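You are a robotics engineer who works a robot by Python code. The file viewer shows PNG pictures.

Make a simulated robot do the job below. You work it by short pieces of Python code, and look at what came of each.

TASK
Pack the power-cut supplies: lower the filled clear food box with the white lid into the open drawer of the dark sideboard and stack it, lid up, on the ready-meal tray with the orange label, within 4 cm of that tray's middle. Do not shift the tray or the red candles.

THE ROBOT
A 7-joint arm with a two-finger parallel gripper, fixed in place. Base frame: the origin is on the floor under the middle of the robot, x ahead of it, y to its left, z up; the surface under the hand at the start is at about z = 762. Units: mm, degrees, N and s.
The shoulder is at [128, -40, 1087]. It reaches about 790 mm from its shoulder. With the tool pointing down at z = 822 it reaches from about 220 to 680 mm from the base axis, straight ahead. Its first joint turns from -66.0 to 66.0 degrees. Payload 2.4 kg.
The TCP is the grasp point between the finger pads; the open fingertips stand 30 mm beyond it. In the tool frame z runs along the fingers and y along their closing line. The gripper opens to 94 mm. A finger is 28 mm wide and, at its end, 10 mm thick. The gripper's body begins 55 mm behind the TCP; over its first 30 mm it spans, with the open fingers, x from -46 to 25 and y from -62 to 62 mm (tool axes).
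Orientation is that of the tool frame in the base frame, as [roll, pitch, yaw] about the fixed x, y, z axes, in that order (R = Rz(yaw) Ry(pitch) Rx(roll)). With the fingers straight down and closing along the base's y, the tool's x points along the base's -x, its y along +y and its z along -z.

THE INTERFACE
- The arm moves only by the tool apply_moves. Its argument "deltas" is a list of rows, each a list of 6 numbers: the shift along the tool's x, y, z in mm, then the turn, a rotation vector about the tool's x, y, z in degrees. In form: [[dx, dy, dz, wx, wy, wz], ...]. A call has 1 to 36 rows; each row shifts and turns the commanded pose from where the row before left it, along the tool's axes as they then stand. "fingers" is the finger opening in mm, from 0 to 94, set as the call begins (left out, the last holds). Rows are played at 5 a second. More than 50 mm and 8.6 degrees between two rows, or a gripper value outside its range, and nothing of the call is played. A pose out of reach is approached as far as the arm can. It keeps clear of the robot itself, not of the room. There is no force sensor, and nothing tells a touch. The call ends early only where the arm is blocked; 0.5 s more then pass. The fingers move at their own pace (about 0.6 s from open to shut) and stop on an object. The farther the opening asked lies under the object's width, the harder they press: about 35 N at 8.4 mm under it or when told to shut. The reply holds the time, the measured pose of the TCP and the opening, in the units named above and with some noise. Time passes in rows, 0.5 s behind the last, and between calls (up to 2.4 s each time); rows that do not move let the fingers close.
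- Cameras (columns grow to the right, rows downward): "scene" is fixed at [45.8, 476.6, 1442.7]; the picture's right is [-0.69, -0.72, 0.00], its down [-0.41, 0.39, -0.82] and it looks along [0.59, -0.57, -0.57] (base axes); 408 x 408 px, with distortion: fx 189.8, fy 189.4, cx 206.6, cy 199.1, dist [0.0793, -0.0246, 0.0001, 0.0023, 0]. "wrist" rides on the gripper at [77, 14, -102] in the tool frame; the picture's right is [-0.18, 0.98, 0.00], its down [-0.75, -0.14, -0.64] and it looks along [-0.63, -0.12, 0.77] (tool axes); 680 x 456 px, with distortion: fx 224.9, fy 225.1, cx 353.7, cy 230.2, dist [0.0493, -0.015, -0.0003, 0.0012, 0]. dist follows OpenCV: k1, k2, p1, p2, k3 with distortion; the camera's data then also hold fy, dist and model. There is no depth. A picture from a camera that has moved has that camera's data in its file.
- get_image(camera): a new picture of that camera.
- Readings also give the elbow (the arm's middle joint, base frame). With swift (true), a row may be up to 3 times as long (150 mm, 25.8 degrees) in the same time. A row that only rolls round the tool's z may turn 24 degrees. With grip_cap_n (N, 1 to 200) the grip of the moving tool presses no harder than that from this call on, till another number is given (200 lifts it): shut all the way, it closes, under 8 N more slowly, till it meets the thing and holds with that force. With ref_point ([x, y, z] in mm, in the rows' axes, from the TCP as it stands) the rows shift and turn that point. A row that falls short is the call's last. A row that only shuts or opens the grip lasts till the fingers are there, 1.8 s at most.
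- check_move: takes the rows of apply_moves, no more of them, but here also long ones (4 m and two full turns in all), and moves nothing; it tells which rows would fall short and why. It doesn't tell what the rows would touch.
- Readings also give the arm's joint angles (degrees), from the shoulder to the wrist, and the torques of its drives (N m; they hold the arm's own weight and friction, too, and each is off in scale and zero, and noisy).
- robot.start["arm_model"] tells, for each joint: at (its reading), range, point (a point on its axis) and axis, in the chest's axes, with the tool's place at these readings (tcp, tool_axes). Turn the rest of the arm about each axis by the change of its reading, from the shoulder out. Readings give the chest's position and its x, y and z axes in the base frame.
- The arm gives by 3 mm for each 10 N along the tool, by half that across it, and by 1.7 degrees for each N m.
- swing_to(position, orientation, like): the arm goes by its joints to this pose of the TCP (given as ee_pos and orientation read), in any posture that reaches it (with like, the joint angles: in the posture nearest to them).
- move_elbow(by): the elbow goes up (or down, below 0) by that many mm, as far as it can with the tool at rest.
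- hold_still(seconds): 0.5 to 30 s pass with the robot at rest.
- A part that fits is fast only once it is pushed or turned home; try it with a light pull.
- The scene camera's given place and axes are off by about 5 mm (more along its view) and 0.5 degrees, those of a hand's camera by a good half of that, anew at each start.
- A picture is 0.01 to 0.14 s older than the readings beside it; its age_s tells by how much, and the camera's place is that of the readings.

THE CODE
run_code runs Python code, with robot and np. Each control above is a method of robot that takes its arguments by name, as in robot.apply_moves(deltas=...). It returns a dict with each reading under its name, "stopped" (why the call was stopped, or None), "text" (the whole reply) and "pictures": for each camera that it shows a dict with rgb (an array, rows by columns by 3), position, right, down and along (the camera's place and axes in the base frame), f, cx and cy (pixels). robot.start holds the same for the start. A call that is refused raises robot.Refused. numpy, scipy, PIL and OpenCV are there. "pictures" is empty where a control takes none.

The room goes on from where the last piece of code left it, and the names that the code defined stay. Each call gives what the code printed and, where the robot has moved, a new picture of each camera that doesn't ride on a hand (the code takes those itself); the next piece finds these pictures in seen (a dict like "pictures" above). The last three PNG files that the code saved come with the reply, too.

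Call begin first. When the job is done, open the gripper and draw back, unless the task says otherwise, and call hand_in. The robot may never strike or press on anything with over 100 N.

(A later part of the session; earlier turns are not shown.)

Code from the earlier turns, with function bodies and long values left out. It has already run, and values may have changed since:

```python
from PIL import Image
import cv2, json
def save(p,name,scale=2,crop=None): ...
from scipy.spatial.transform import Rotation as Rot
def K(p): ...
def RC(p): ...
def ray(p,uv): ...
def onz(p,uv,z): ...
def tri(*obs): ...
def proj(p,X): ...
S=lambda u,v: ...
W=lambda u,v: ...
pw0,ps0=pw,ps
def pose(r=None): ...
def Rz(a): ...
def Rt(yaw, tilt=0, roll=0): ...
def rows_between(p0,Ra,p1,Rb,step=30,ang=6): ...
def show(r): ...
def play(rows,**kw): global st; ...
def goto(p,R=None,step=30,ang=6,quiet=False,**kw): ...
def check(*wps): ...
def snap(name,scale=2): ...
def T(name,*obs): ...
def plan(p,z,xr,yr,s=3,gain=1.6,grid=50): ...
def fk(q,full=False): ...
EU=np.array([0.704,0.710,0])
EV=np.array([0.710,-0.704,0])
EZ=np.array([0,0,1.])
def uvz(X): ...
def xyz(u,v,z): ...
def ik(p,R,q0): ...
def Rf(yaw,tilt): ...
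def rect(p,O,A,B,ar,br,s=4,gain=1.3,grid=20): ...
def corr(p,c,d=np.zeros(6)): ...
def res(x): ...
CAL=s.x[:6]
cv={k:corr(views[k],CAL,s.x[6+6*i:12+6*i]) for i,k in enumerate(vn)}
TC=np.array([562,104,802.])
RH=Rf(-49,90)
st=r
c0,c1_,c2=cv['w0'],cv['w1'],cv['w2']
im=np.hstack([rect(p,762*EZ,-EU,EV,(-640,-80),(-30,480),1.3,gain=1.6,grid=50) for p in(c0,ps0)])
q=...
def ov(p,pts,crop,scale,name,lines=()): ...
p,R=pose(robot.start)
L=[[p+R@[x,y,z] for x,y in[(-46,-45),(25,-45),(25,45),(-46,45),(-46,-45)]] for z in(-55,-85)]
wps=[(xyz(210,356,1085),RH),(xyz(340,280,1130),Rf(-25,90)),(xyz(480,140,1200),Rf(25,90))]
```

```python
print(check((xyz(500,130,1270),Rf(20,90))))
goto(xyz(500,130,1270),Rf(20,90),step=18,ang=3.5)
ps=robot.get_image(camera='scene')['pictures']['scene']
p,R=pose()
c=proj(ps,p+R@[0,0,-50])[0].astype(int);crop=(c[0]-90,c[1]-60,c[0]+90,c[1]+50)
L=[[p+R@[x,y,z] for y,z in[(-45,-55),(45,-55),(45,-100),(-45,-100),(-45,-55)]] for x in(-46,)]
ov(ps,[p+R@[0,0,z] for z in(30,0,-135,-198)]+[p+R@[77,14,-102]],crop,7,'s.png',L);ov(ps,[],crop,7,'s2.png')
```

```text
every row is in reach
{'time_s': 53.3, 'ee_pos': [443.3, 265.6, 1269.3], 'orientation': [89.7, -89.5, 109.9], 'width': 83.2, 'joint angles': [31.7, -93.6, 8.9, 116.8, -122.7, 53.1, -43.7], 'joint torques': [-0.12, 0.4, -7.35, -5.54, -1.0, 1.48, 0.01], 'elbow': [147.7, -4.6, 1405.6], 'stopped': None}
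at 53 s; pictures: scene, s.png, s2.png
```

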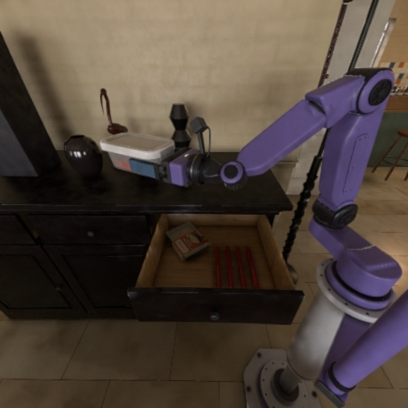

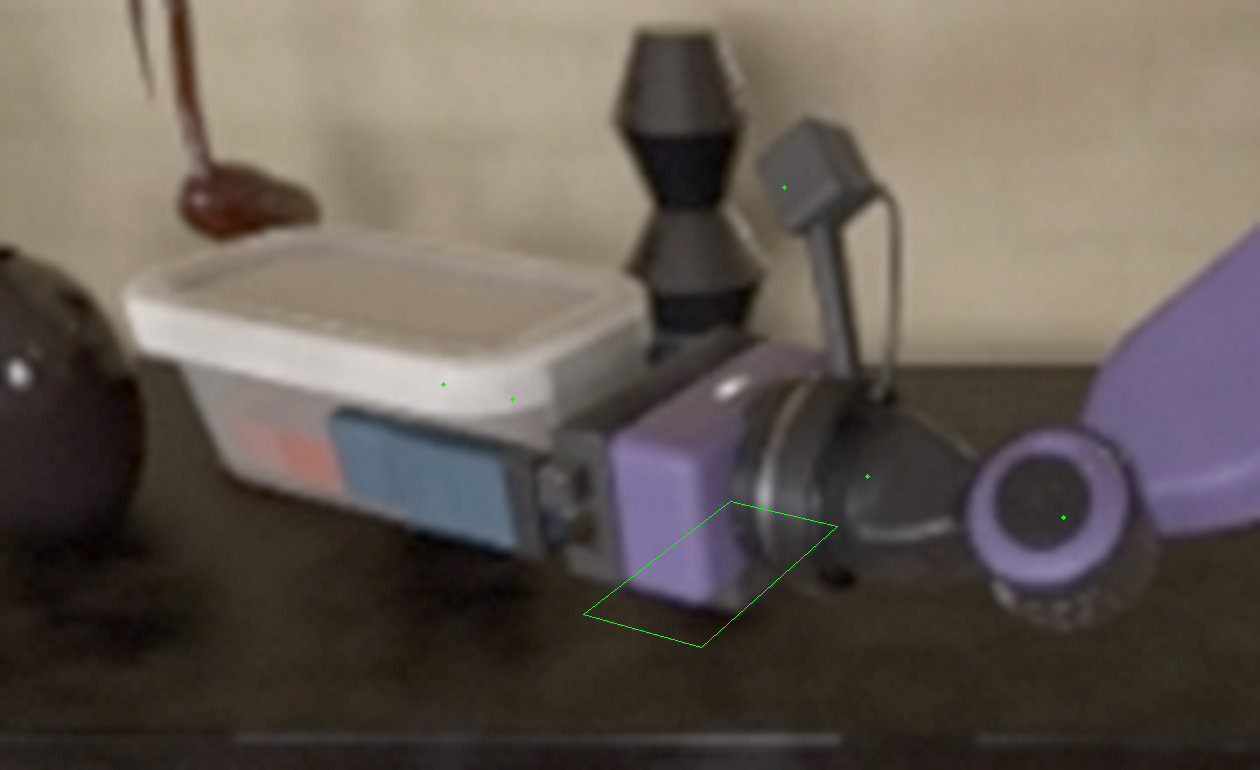

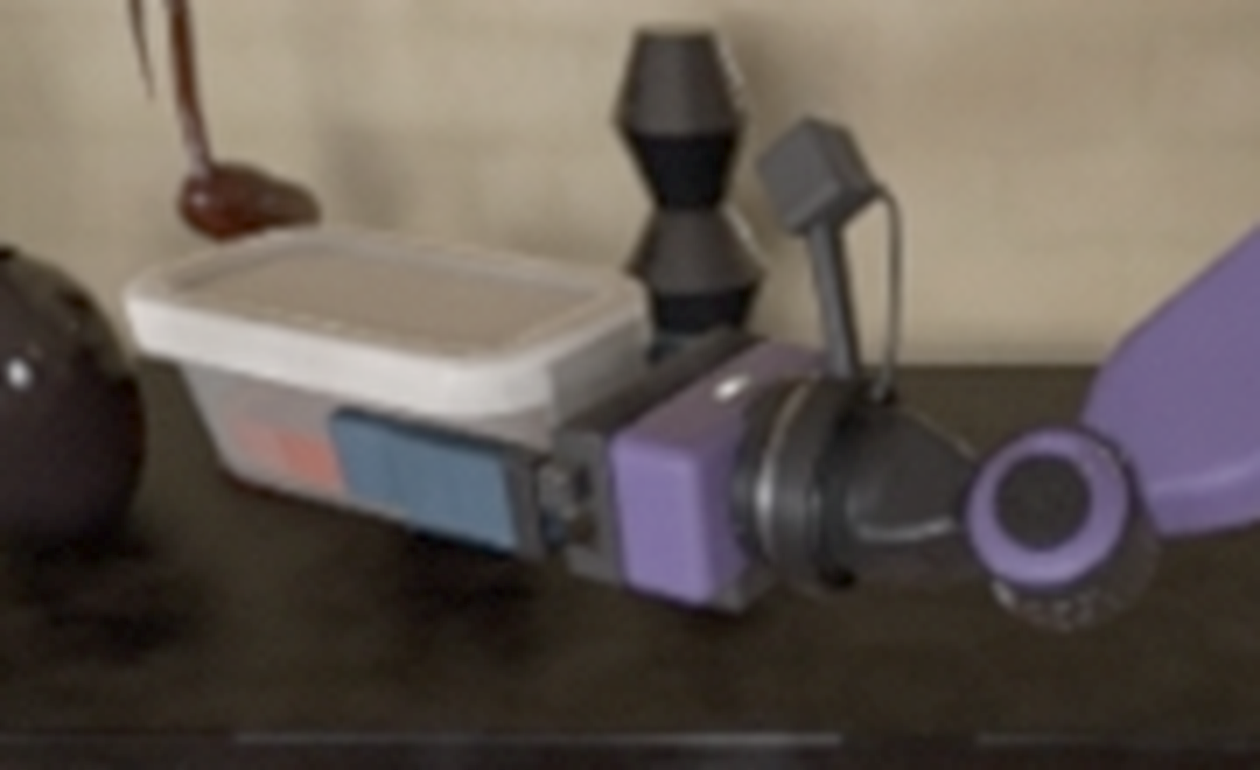

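```python
def rr(L,Wd,r,n=48):
    a=np.linspace(0,2*np.pi,n,endpoint=False);c,s=np.cos(a),np.sin(a)
    P=np.stack([np.sign(c)*(L/2-r)+r*c,np.sign(s)*(Wd/2-r)+r*s],1)
    ex=[(l,sg*Wd/2) for l in np.linspace(-L/2+r,L/2-r,8) for sg in(-1,1)]+[(sg*L/2,w) for w in np.linspace(-Wd/2+r,Wd/2-r,4) for sg in(-1,1)]
    return np.vstack([P,ex])
def grid(xr,yr,zr,n=5): return np.array([[x,y,z] for x in np.linspace(*xr,3) for y in np.linspace(*yr,n) for z in np.linspace(*zr,n)])
BOXP=np.vstack([[[x,w,45+l] for l,w in rr(L,Wd,r)] for x,L,Wd,r in[(38.5,172,99,30),(20,172,99,30),(-31,142,74,18)]])
ang=np.linspace(0,2*np.pi,16,endpoint=False)
PARTS={'box':(BOXP,0),'fing':(np.vstack([grid((-14,14),(s*41,s*62),(-55,30)) for s in(-1,1)]),0),'body':(grid((-25,25),(-52,52),(-100,-55)),0),'lump':(grid((-46,-25),(-25,25),(-102,-55)),0),
'flange':(np.array([[0,0,z] for z in np.linspace(-110,-160,6)]),37),'wrist':(np.array([[0,0,-198.]]),40),'cam':(np.array([[84,15,-111.]]),26)}
def dbox(P,lo,hi):
    d=np.maximum(np.array(lo)-P,P-np.array(hi));return np.linalg.norm(np.maximum(d,0),axis=1)+np.minimum(d.max(1),0)
OB={'slab':((40,311,974),(2000,950,999)),'mould':((75,339,931),(2000,950,975)),'rail':((75,352,915),(2000,400,975)),'front':((100,0,740),(606,27,918)),'Lwall':((584,20,740),(600,470,912)),'Rwall':((108,20,740),(124,470,912)),'back':((108,450,740),(600,470,912)),'floor':((100,0,700),(600,470,762)),'candles':((184,80,760),(346,316,786))}
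def clear(P,R,q=None,box=True):
    out={};parts={k:(P+v@R.T,r) for k,(v,r) in PARTS.items() if box or k!='box'}
    if q is not None:
        J=fk(q,True)[2];parts['fore']=(J[5]+np.linspace(.15,1,8)[:,None]*(J[4]-J[5]),48)
    for k,(X,r) in parts.items():
        U=uvz(X)
        for o,(lo,hi) in OB.items(): out[k+'-'+o]=dbox(U,lo,hi).min()-r
        out[k+'-tray']=dbox((X-TC)@Rz(-8.5),(-96,-68,-40),(96,68,0)).min()-r
    return out
def evalpath(wps,box=True,start=None):
    p0,Ra=start or pose();q=np.array(st['joint angles'])
    for P,R in wps:
        best={};rv=Rot.from_matrix(Ra.T@R).as_rotvec();em=0
        for t in np.linspace(0,1,9)[1:]:
            p=p0+t*(P-p0);Rr=Ra@Rot.from_rotvec(t*rv).as_matrix();q,e=ik(p,Rr,q);em=max(em,e)
            for k,v in clear(p,Rr,q,box).items(): best[k]=min(best.get(k,1e9),v)
        print(uvz(P),q,round(em,1),[(k,round(v)) for k,v in sorted(best.items(),key=lambda a:a[1])[:4]]);p0,Ra=P,R
def at(c,yaw,tilt):  # TCP pose for box reference point (centre, at finger height) c
    R=Rf(yaw,tilt);return c-45*R[:,2],R
D=Rz(-8.5)@[1,0,0];CF=TC-7*D+[0,0,31];print(uvz(CF))
path=[at(xyz(450,195,1100),3,84),at(xyz(440,200,990),3,80),at(xyz(440,210,935),3,80),at(xyz(445,245,880),3,80),at(xyz(455,290,860),-4,86),at(CF+[0,0,20],-8.5,90)]
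evalpath(path);print(check(*path))
```

```text
[465.3 320.2 833. ]
[ 416.7  164.9 1104.7] [  35.2 -102.2   26.4  133.9 -112.8   75.8  -18.1] 0.0 [('box-slab', 81), ('box-mould', 118), ('fing-slab', 120), ('box-rail', 127)]
[407.1 170.2 997.8] [  37.1 -103.2   46.9  131.9 -116.7   79.5   -1.1] 0.0 [('box-slab', 27), ('box-mould', 59), ('box-rail', 72), ('lump-front', 74)]
[407.1 180.2 942.8] [  38.3 -102.3   59.2  126.8 -119.8   82.9    5.2] 0.0 [('box-slab', 18), ('wrist-front', 23), ('flange-front', 34), ('fore-front', 41)]
[412.1 215.1 887.8] [  41.1  -97.2   70.8  118.9 -127.9   85.9    7.8] 0.0 [('wrist-front', 10), ('fore-front', 16), ('box-mould', 21), ('box-slab', 23)]
[425.6 255.9 863.1] [  40.7  -91.4   79.6  106.4 -125.5   89.5    4.9] 0.0 [('box-rail', 15), ('fore-front', 16), ('wrist-front', 20), ('box-tray', 22)]
[438.7 283.9 853. ] [  39.7  -86.7   84.5   97.3 -124.5   91.     1.4] 0.0 [('lump-tray', 12), ('box-rail', 20), ('box-tray', 20), ('lump-candles', 24)]
every row is in reach
at 53 s; pictures: scene
```

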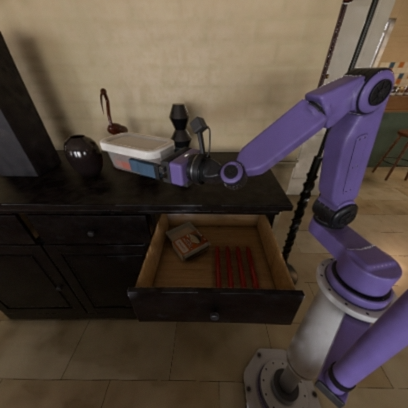

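```python
for h in(12,18):
    path=[at(xyz(460,195,1100),h,86),at(xyz(460,200,990),h,83),at(xyz(460,205,935),h,83),at(xyz(460,235,880),h,85),at(xyz(462,280,860),4,88),at(CF+[0,0,20],-8.5,90),at(CF,-8.5,90)]
    print(h);evalpath(path);print(check(*path))
```

```text
12
[ 422.3  170.3 1103.1] [  39.3 -100.8   27.   137.  -128.5   75.8  -12.5] 0.0 [('box-slab', 85), ('fing-slab', 114), ('box-mould', 122), ('box-rail', 131)]
[422.5 175.5 995.5] [  40.7 -100.8   49.7  132.  -132.1   84.1    1.2] 0.0 [('box-slab', 33), ('box-mould', 66), ('fing-slab', 67), ('box-Lwall', 67)]
[422.5 180.5 940.5] [  41.3 -100.2   61.9  126.1 -133.5   88.5    5.9] 0.0 [('wrist-front', 25), ('box-slab', 28), ('fore-front', 38), ('flange-front', 42)]
[422.4 210.4 883.9] [  43.7  -96.1   75.2  116.9 -139.7   94.3    7.8] 0.0 [('wrist-front', 21), ('fore-front', 24), ('box-slab', 28), ('box-mould', 32)]
[428.1 250.3 861.6] [  43.5  -91.6   81.4  107.3 -135.7   94.2    6.1] 0.0 [('box-rail', 15), ('box-tray', 25), ('box-mould', 26), ('fore-front', 29)]
[438.7 283.9 853. ] [  40.1  -87.    84.5   97.1 -124.5   90.9    1.3] 0.0 [('lump-tray', 12), ('box-rail', 19), ('box-tray', 20), ('lump-candles', 24)]
[438.7 283.9 833. ] [  39.2  -86.1   88.4   93.5 -124.5   91.1    1.6] 0.0 [('box-tray', 0), ('wrist-candles', 7), ('flange-candles', 10), ('lump-tray', 11)]
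every row is in reach
18
[ 420.   174.4 1103.1] [  42.4  -99.4   26.1  139.4 -139.4   74.9   -9.4] 0.0 [('box-slab', 88), ('fing-slab', 111), ('box-mould', 124), ('box-rail', 134)]
[420.2 179.5 995.5] [  43.9  -99.5   49.5  134.1 -142.6   85.9    2.2] 0.0 [('box-slab', 37), ('fing-slab', 62), ('box-Lwall', 67), ('box-mould', 70)]
[420.2 184.5 940.5] [  44.6  -99.    62.   128.  -143.9   91.1    5.9] 0.0 [('box-slab', 32), ('wrist-front', 42), ('box-Lwall', 47), ('fore-front', 51)]
[420.  214.4 883.9] [  47.2  -94.7   75.4  118.2 -150.4   96.8    6.7] 0.0 [('box-slab', 32), ('box-Lwall', 33), ('box-mould', 35), ('box-tray', 41)]
[428.1 250.3 861.6] [  44.1  -92.3   81.4  107.  -135.7   94.     5.9] 0.0 [('box-rail', 15), ('box-tray', 25), ('box-mould', 26), ('lump-candles', 33)]
[438.7 283.9 853. ] [  40.7  -87.7   84.5   96.8 -124.5   90.7    1. ] 0.0 [('lump-tray', 12), ('box-rail', 19), ('box-tray', 20), ('lump-candles', 24)]
[438.7 283.9 833. ] [  39.8  -86.8   88.4   93.2 -124.5   90.9    1.3] 0.0 [('box-tray', 0), ('wrist-candles', 7), ('flange-candles', 10), ('lump-tray', 11)]
every row is in reach
at 53 s; pictures: scene
```

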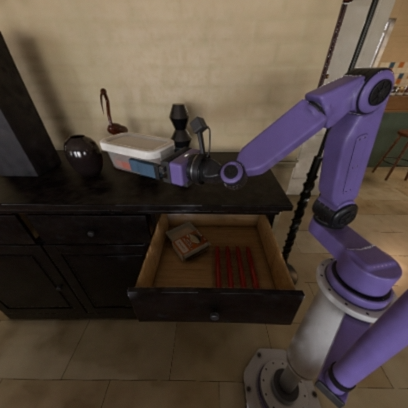

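```python
goto(*path[0],step=18,ang=3)
goto(*path[1],step=12,ang=3)
snap('w19')
save(robot.get_image(camera='scene')['pictures']['scene'],'s.png',5,(110,130,320,330))
print(check(*path[2:]))
```

```text
{'time_s': 55.8, 'ee_pos': [420.4, 174.6, 1101.8], 'orientation': [-174.6, -86.2, 13.0], 'width': 83.2, 'joint angles': [44.6, -100.9, 26.5, 138.9, -140.6, 74.7, -8.9], 'joint torques': [0.11, 0.59, -7.94, -2.99, -0.2, 1.82, -0.05], 'elbow': [178.5, 36.2, 1367.3], 'stopped': None}
{'time_s': 58.0, 'ee_pos': [422.1, 171.9, 995.7], 'orientation': [178.1, -83.0, 19.9], 'width': 83.2, 'joint angles': [46.3, -101.7, 49.5, 133.3, -142.8, 85.2, 1.5], 'joint torques': [0.49, 0.36, -9.09, -1.28, -0.02, 1.84, -0.03], 'elbow': [227.3, 96.6, 1289.2], 'stopped': None}
every row is in reach
at 58 s; pictures: scene, w19.png, s.png
```

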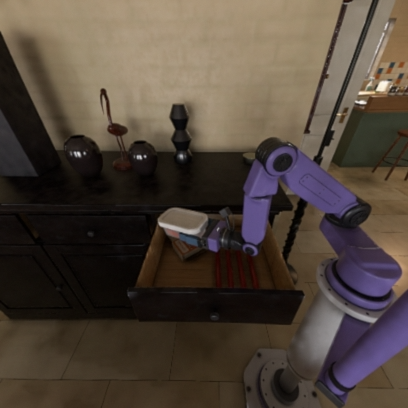

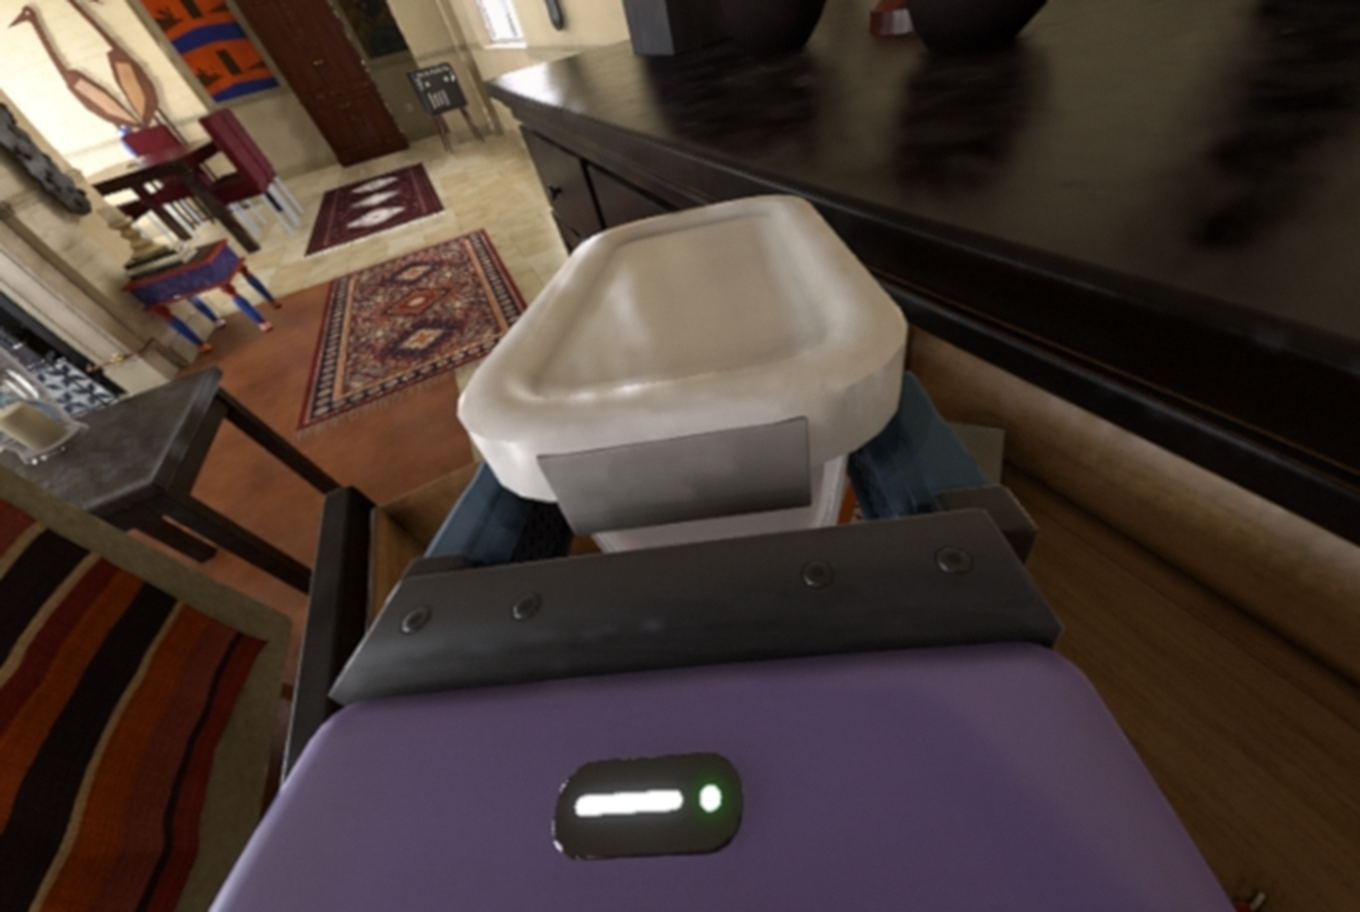

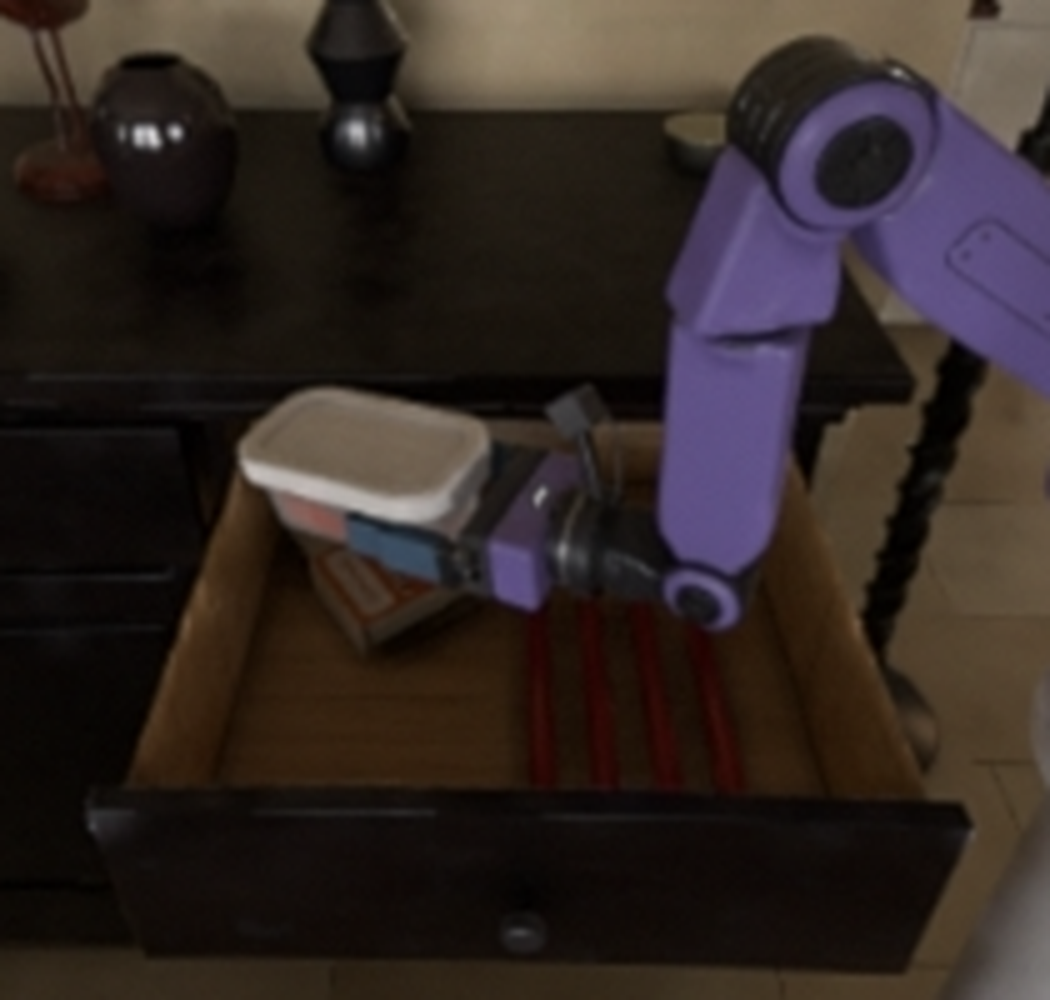

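```python
goto(*path[2],step=10,ang=3)
goto(*path[3],step=10,ang=3)
w20=corr(snap('w20'),CAL)
save(robot.get_image(camera='scene')['pictures']['scene'],'s.png',5,(110,130,320,330))
print(sorted([(round(v),k) for k,v in clear(*pose(),np.array(st['joint angles'])).items()])[:5])
```

```text
{'time_s': 59.7, 'ee_pos': [426.2, 167.3, 940.3], 'orientation': [-178.4, -82.5, 16.5], 'width': 83.2, 'joint angles': [46.2, -100.4, 61.6, 127.9, -144.2, 90.2, 5.8], 'joint torques': [-0.07, 0.33, -8.93, -1.13, 0.23, 1.9, -0.01], 'elbow': [248.9, 122.1, 1233.1], 'stopped': None}
{'time_s': 61.5, 'ee_pos': [450.0, 147.4, 883.0], 'orientation': [179.0, -84.9, 18.6], 'width': 83.2, 'joint angles': [49.3, -96.4, 75.0, 117.3, -150.7, 95.6, 5.9], 'joint torques': [0.26, 0.45, -9.44, -1.2, 0.09, 1.88, -0.07], 'elbow': [284.7, 105.9, 1168.1], 'stopped': None}
[(31, 'box-Lwall'), (34, 'box-mould'), (40, 'box-tray'), (41, 'box-rail'), (51, 'fore-front')]
at 61 s; pictures: scene, w20.png, s.png
```

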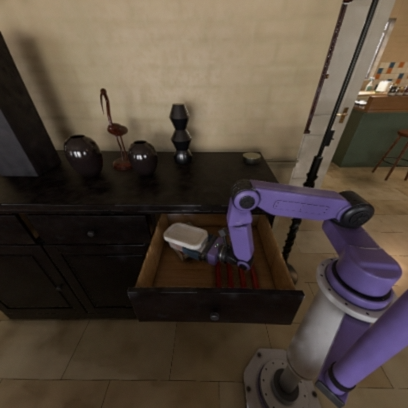

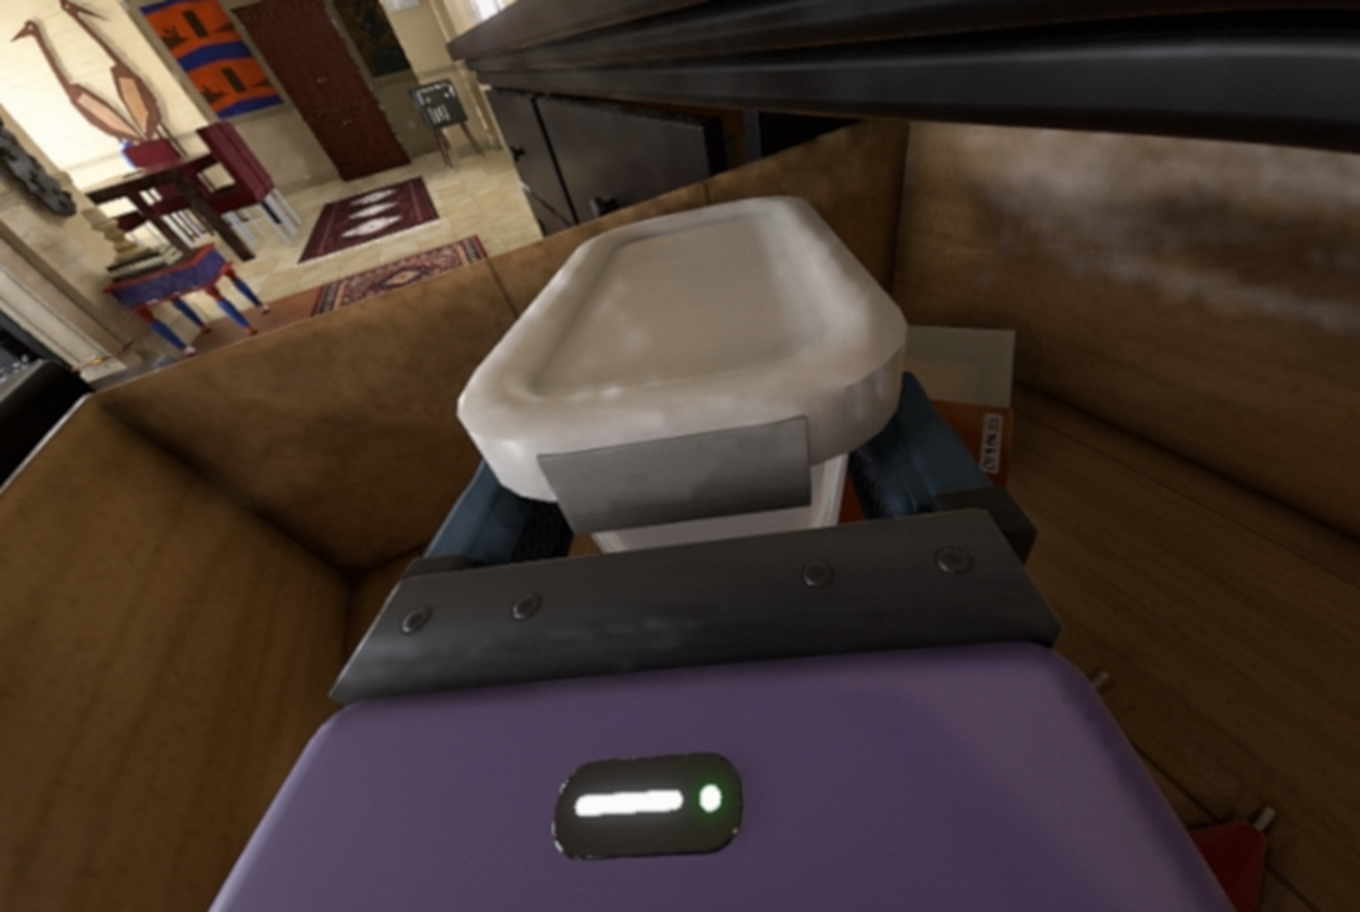

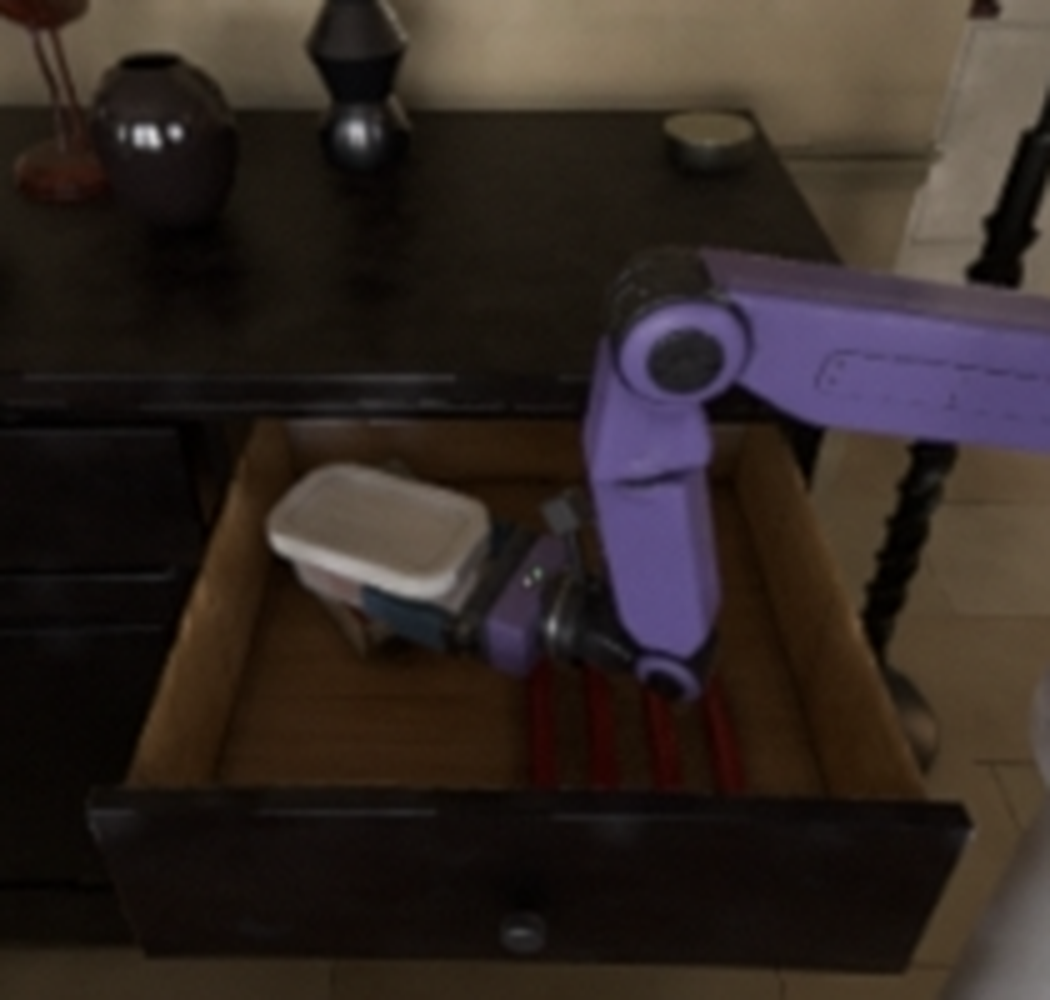

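```python
T('c4',(cv['w1'],W(749,346)),(cv['w2'],W(727,331)),(w20,W(1015,331)))
T('label a',(cv['w1'],W(702,307)),(cv['w2'],W(669,288)),(w20,W(1012,408)))
goto(*path[4],step=8,ang=2.5)
goto(*path[5],step=8,ang=2.5)
w21=corr(snap('w21'),CAL)
save(robot.get_image(camera='scene')['pictures']['scene'],'s.png',8,(140,195,280,310))
print(path[5][0],sorted([(round(v),k) for k,v in clear(*pose(),np.array(st['joint angles'])).items()])[:5])
```

```text
c4 [644.9  25.7 801. ] [1.2 0.2 1.3]
label a [572.6  36.4 800.3] [1.3 1.1 2.3]
{'time_s': 63.0, 'ee_pos': [478.1, 127.4, 862.1], 'orientation': [-172.8, -88.1, -2.9], 'width': 83.2, 'joint angles': [46.0, -94.1, 81.1, 106.8, -136.2, 93.9, 5.7], 'joint torques': [0.65, 0.11, -10.08, -0.57, 0.06, 1.83, 0.03], 'elbow': [286.6, 120.7, 1139.9], 'stopped': None}
{'time_s': 64.7, 'ee_pos': [508.9, 110.7, 854.6], 'orientation': [23.0, -89.9, 148.5], 'width': 83.2, 'joint angles': [42.0, -89.1, 84.2, 96.6, -124.3, 90.6, 0.6], 'joint torques': [-0.08, 0.1, -9.91, -1.57, -0.02, 1.97, 0.04], 'elbow': [296.6, 124.0, 1121.8], 'stopped': None}
[510.6 111.7 853. ] [(14, 'lump-tray'), (22, 'box-rail'), (22, 'box-tray'), (25, 'lump-candles'), (28, 'wrist-candles')]
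at 65 s; pictures: scene, w21.png, s.png
```

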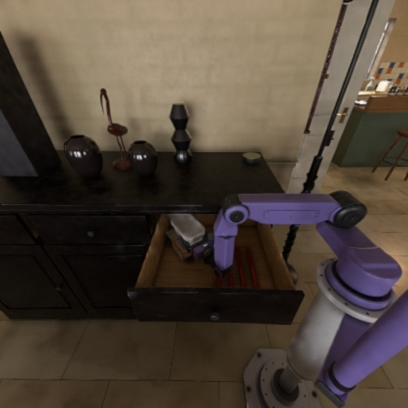

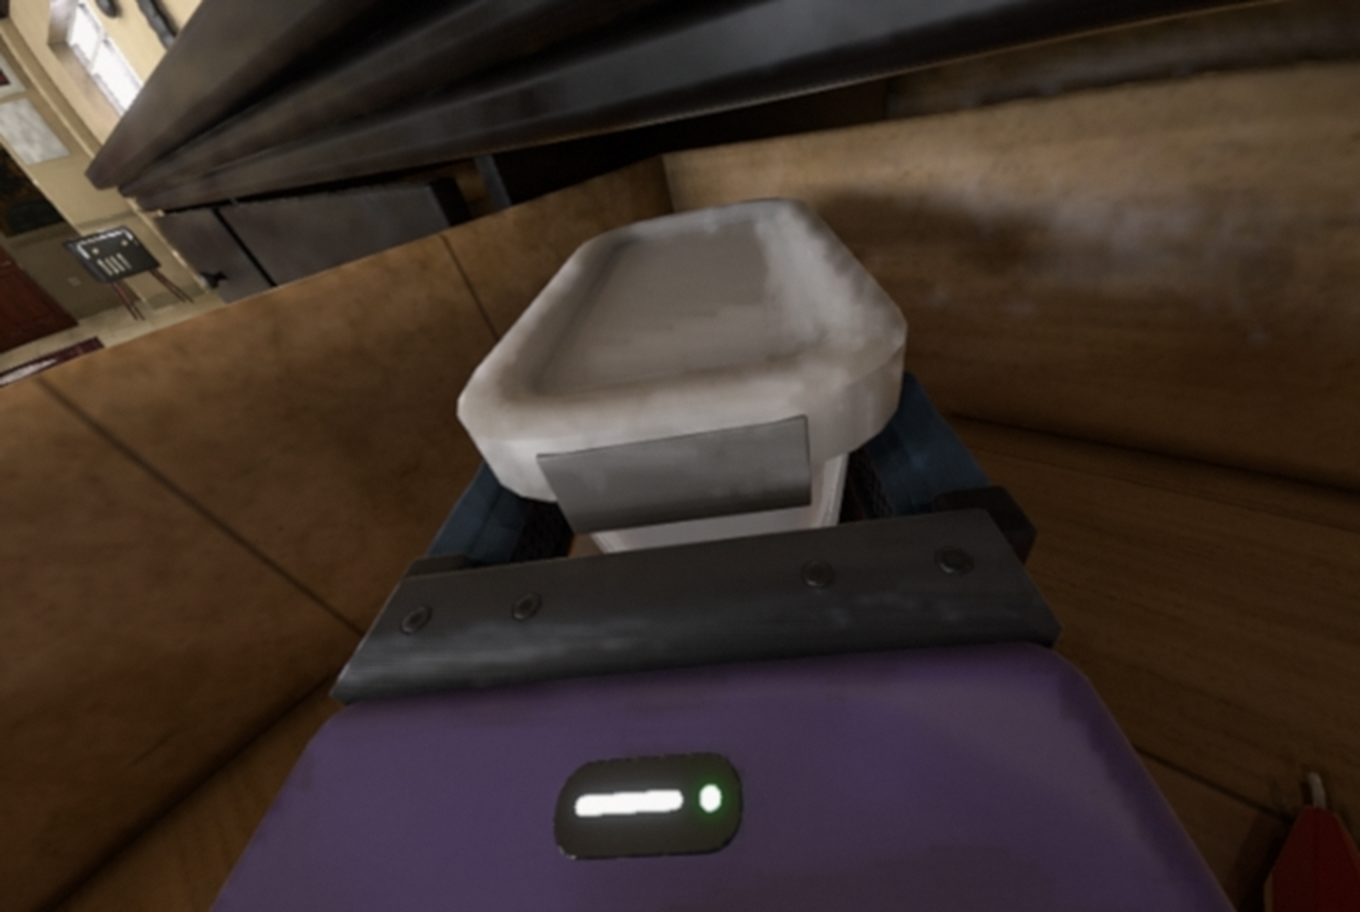

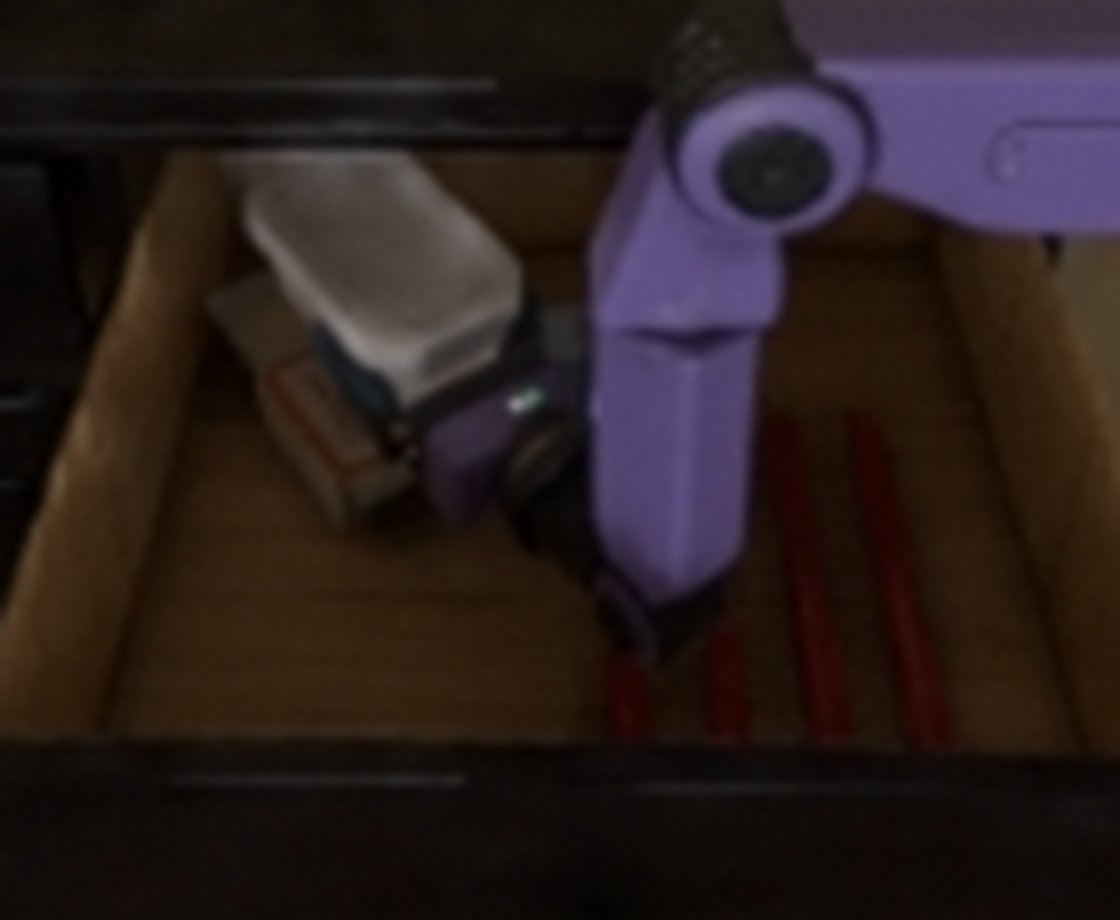

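```python
goto([510.5,110.8,840],Rf(-8.5,90.3),step=4,ang=2)
for i in range(9):
    r=play([[-1.5,0,0,0,0,0],[0]*6])
    print(r['ee_pos'],r['orientation'][1],r['joint torques'],r['width'])
    if r['joint torques'][5]<1.25 or r['ee_pos'][2]<829.5: break
w22=corr(snap('w22'),CAL)
save(robot.get_image(camera='scene')['pictures']['scene'],'s.png',8,(140,195,280,310))
```

```text
{'time_s': 65.8, 'ee_pos': [512.6, 113.3, 838.8], 'orientation': [-1.9, -89.9, 173.4], 'width': 83.2, 'joint angles': [41.0, -87.9, 87.1, 93.7, -124.6, 90.6, 0.6], 'joint torques': [0.36, 0.18, -9.82, -1.09, -0.09, 2.04, 0.03], 'elbow': [301.0, 127.3, 1111.7], 'stopped': None}
[511.9, 114.2, 837.8] -90.0 [-0.04, 0.21, -10.07, -1.46, -0.02, 1.98, 0.02] 83.2
[512.6, 112.8, 835.5] -89.7 [-0.16, 0.36, -10.16, -1.31, 0.0, 1.93, 0.01] 83.2
[512.0, 112.1, 834.9] -89.6 [0.62, 0.16, -9.15, -0.89, 0.07, 1.53, 0.01] 83.2
[513.3, 112.5, 834.9] -89.3 [-0.26, 0.26, -7.89, -0.99, 0.03, 0.7, 0.12] 83.2
at 68 s; pictures: scene, w22.png, s.png
```

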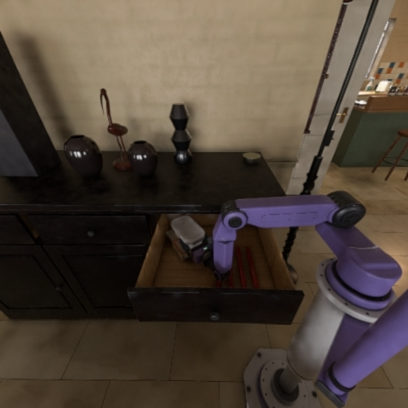

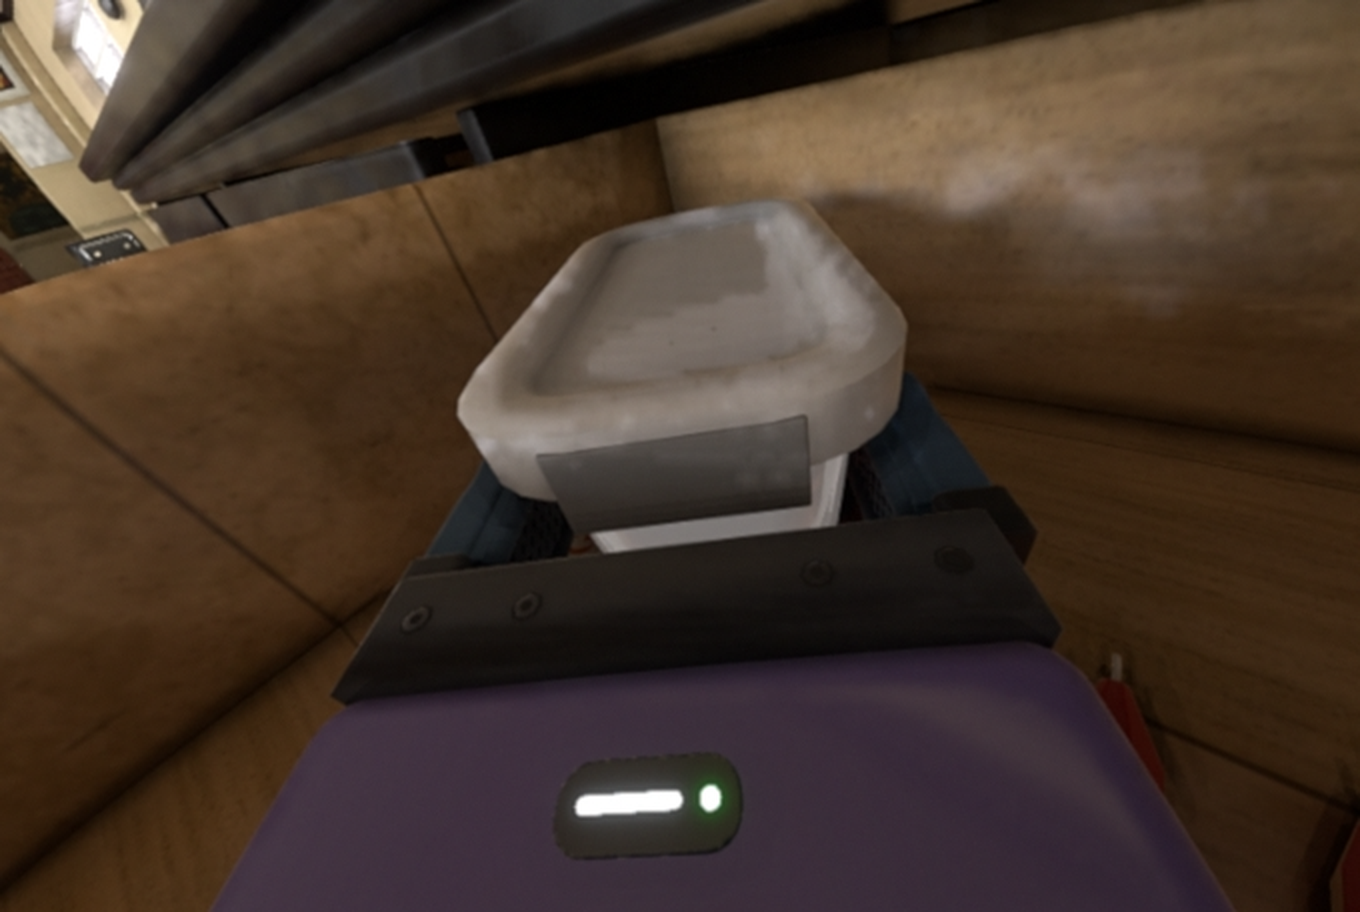

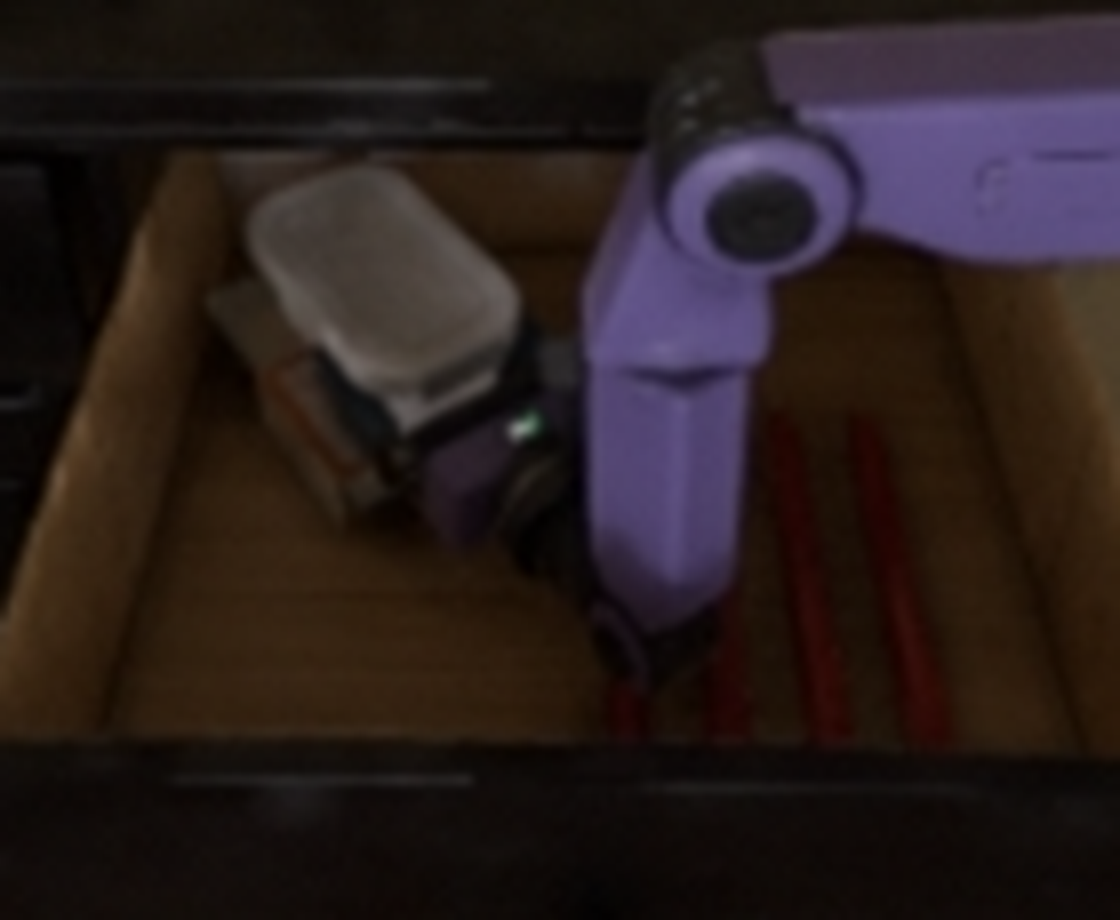

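```python
r=play([[0]*6]*3,fingers=87);show(r)
r=play([[0]*6]*3,fingers=94);show(r)
w23=corr(snap('w23'),CAL)
P0,Rr=pose()
out=[(P0-30*D+[0,0,2],Rf(-8.5,87)),(P0-62*D+[0,0,5],Rf(-8.5,80)),(P0-80*D+[0,0,15],Rf(-8.5,70)),(P0-85*D+[0,0,75],Rf(-8.5,62)),(P0-85*D+[0,0,180],Rf(-8.5,62))]
evalpath(out,box=False);print(check(*out))
```

```text
{'time_s': 69.4, 'ee_pos': [513.2, 113.5, 833.7], 'orientation': [8.1, -89.4, 163.3], 'width': 87.1, 'joint angles': [40.6, -87.4, 88.6, 92.3, -124.6, 91.0, 0.7], 'joint torques': [0.25, 0.06, -9.06, -0.42, 0.02, 1.12, 0.01], 'elbow': [300.4, 127.8, 1098.3], 'stopped': None}
{'time_s': 70.6, 'ee_pos': [513.2, 113.5, 833.7], 'orientation': [7.5, -89.4, 163.8], 'width': 94.0, 'joint angles': [40.6, -87.4, 88.6, 92.3, -124.6, 91.0, 0.7], 'joint torques': [0.24, 0.27, -8.76, -0.7, -0.01, 1.13, -0.03], 'elbow': [300.4, 127.8, 1098.3], 'stopped': None}
[424.1 260.3 835.7] [  40.2  -91.8   85.7   98.5 -120.1   89.1    3.6] 0.0 [('lump-candles', 7), ('wrist-candles', 7), ('flange-candles', 11), ('lump-tray', 12)]
[405.2 234.5 838.7] [  39.7  -96.4   80.4  106.7 -115.8   83.     6.5] 0.0 [('fore-front', 1), ('wrist-front', 10), ('lump-candles', 10), ('fing-tray', 18)]
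[394.6 220.  848.7] [  39.7  -98.    71.8  114.7 -115.2   72.7    6.3] 0.0 [('fore-front', -3), ('wrist-front', 3), ('fing-tray', 18), ('lump-candles', 20)]
[391.6 215.9 908.7] [  40.   -97.1   54.1  124.6 -113.7   61.5   -1.3] 0.0 [('wrist-front', 4), ('fore-front', 8), ('fing-tray', 32), ('flange-front', 35)]
[ 391.6  215.9 1013.7] [  38.1  -95.4   31.4  131.3 -104.4   56.2  -19. ] 0.0 [('fing-slab', 32), ('fing-mould', 60), ('wrist-front', 68), ('flange-front', 72)]
every row is in reach
at 71 s; pictures: scene, w23.png
```

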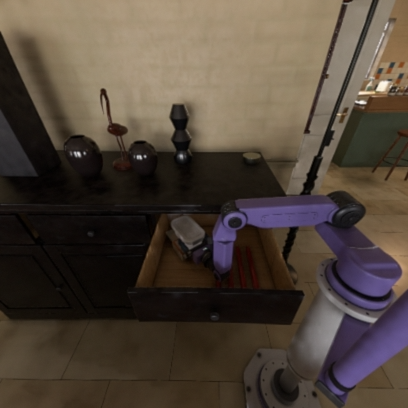

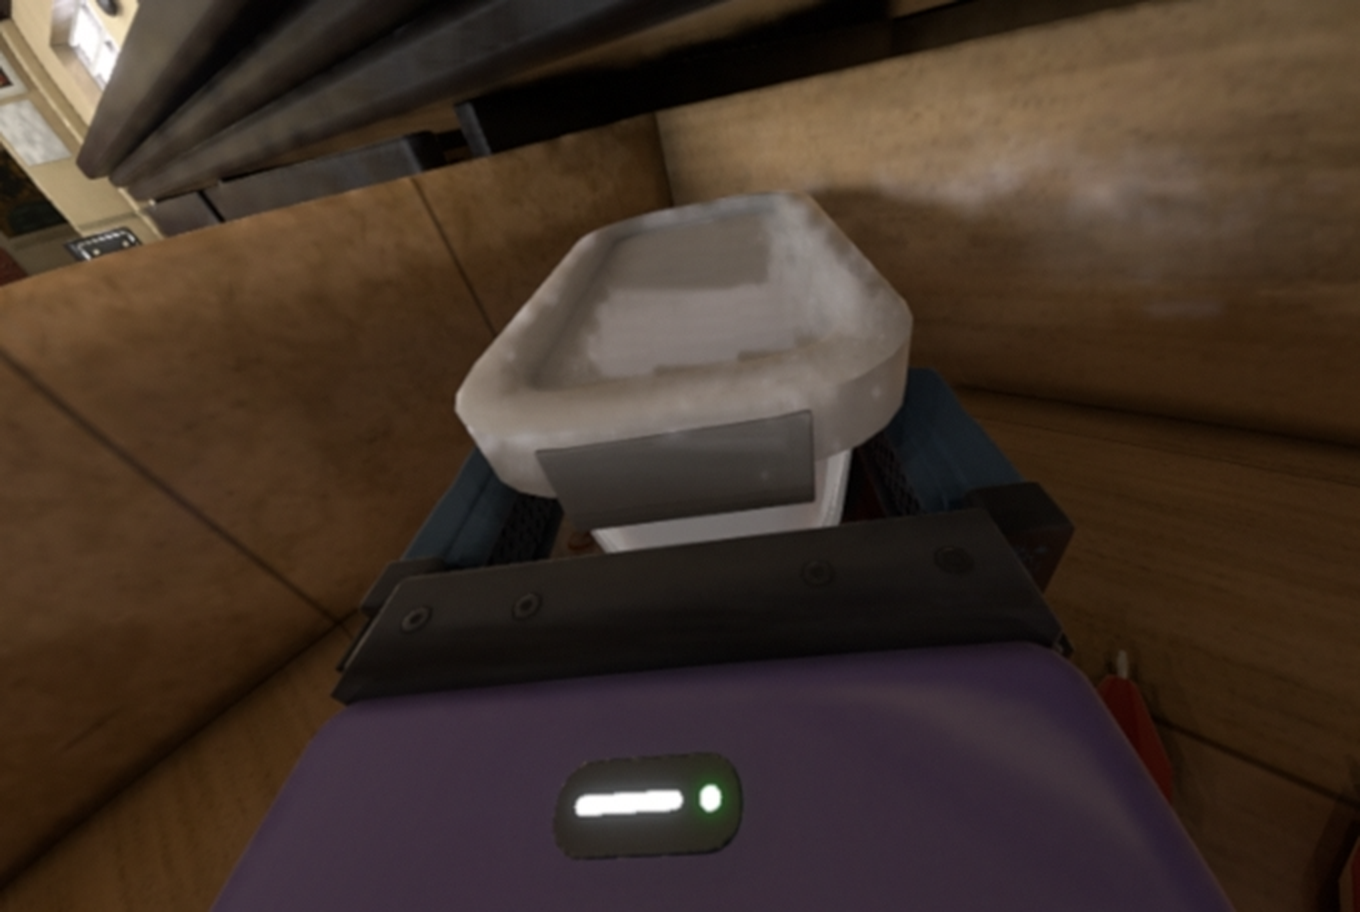

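```python
out=[(P0-14*D+[0,0,-1],Rf(-8.5,82)),(P0-28*D+[0,0,0],Rf(-8.5,73)),(P0-48*D+[0,0,5],Rf(-8.5,65)),(P0-75*D+[0,0,18],Rf(-8.5,58)),(P0-85*D+[0,0,75],Rf(-8.5,55)),(P0-85*D+[0,0,180],Rf(-8.5,55))]
evalpath(out,box=False);print(check(*out))
for P,R in out[:3]: goto(P,R,step=5,ang=2)
snap('w24')
```

```text
[433.6 273.2 832.7] [  40.6  -89.3   83.    99.  -123.    83.1    1.7] 0.0 [('wrist-candles', 9), ('lump-tray', 11), ('flange-candles', 12), ('lump-candles', 13)]
[425.3 261.9 833.7] [  40.6  -90.5   76.8  105.4 -122.2   74.2    2. ] 0.0 [('fing-tray', 10), ('lump-candles', 18), ('lump-tray', 30), ('flange-candles', 31)]
[413.5 245.8 838.7] [  40.4  -91.9   70.7  111.5 -120.9   66.1    2.1] 0.0 [('fing-tray', 10), ('lump-candles', 28), ('fore-front', 31), ('wrist-front', 34)]
[397.5 224.  851.7] [  39.7  -93.9   63.7  118.2 -118.4   58.8    1.9] 0.0 [('fing-tray', 13), ('wrist-front', 31), ('fore-front', 33), ('lump-candles', 37)]
[391.6 215.9 908.7] [  38.8  -93.8   49.8  125.8 -113.7   53.1   -4.9] 0.0 [('fing-tray', 31), ('wrist-front', 37), ('fing-candles', 46), ('fore-front', 48)]
[ 391.6  215.9 1013.7] [  35.3  -90.3   27.   131.6 -100.2   48.1  -25.9] 0.0 [('fing-slab', 32), ('fing-mould', 60), ('fing-rail', 73), ('lump-front', 89)]
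every row is in reach
{'time_s': 72.0, 'ee_pos': [497.9, 114.8, 832.8], 'orientation': [179.3, -81.9, -7.7], 'width': 94.0, 'joint angles': [42.3, -91.1, 82.8, 98.9, -122.9, 82.8, 1.3], 'joint torques': [-0.06, 0.03, -8.72, -0.55, 0.08, 1.09, -0.01], 'elbow': [292.4, 129.9, 1130.3], 'stopped': None}
{'time_s': 73.3, 'ee_pos': [486.2, 118.0, 832.8], 'orientation': [-179.4, -73.2, -9.1], 'width': 94.0, 'joint angles': [42.0, -91.7, 77.0, 104.8, -122.3, 74.2, 1.8], 'joint torques': [0.01, 0.1, -8.61, -0.5, 0.08, 1.03, -0.05], 'elbow': [286.9, 131.5, 1159.0], 'stopped': None}
{'time_s': 74.7, 'ee_pos': [464.6, 120.1, 838.0], 'orientation': [-179.7, -64.8, -8.9], 'width': 94.0, 'joint angles': [41.6, -93.0, 70.4, 111.6, -121.1, 65.8, 2.1], 'joint torques': [0.11, -0.21, -8.46, -0.4, 0.08, 1.04, 0.0], 'elbow': [275.2, 136.0, 1193.7], 'stopped': None}
at 75 s; pictures: scene, w24.png
```

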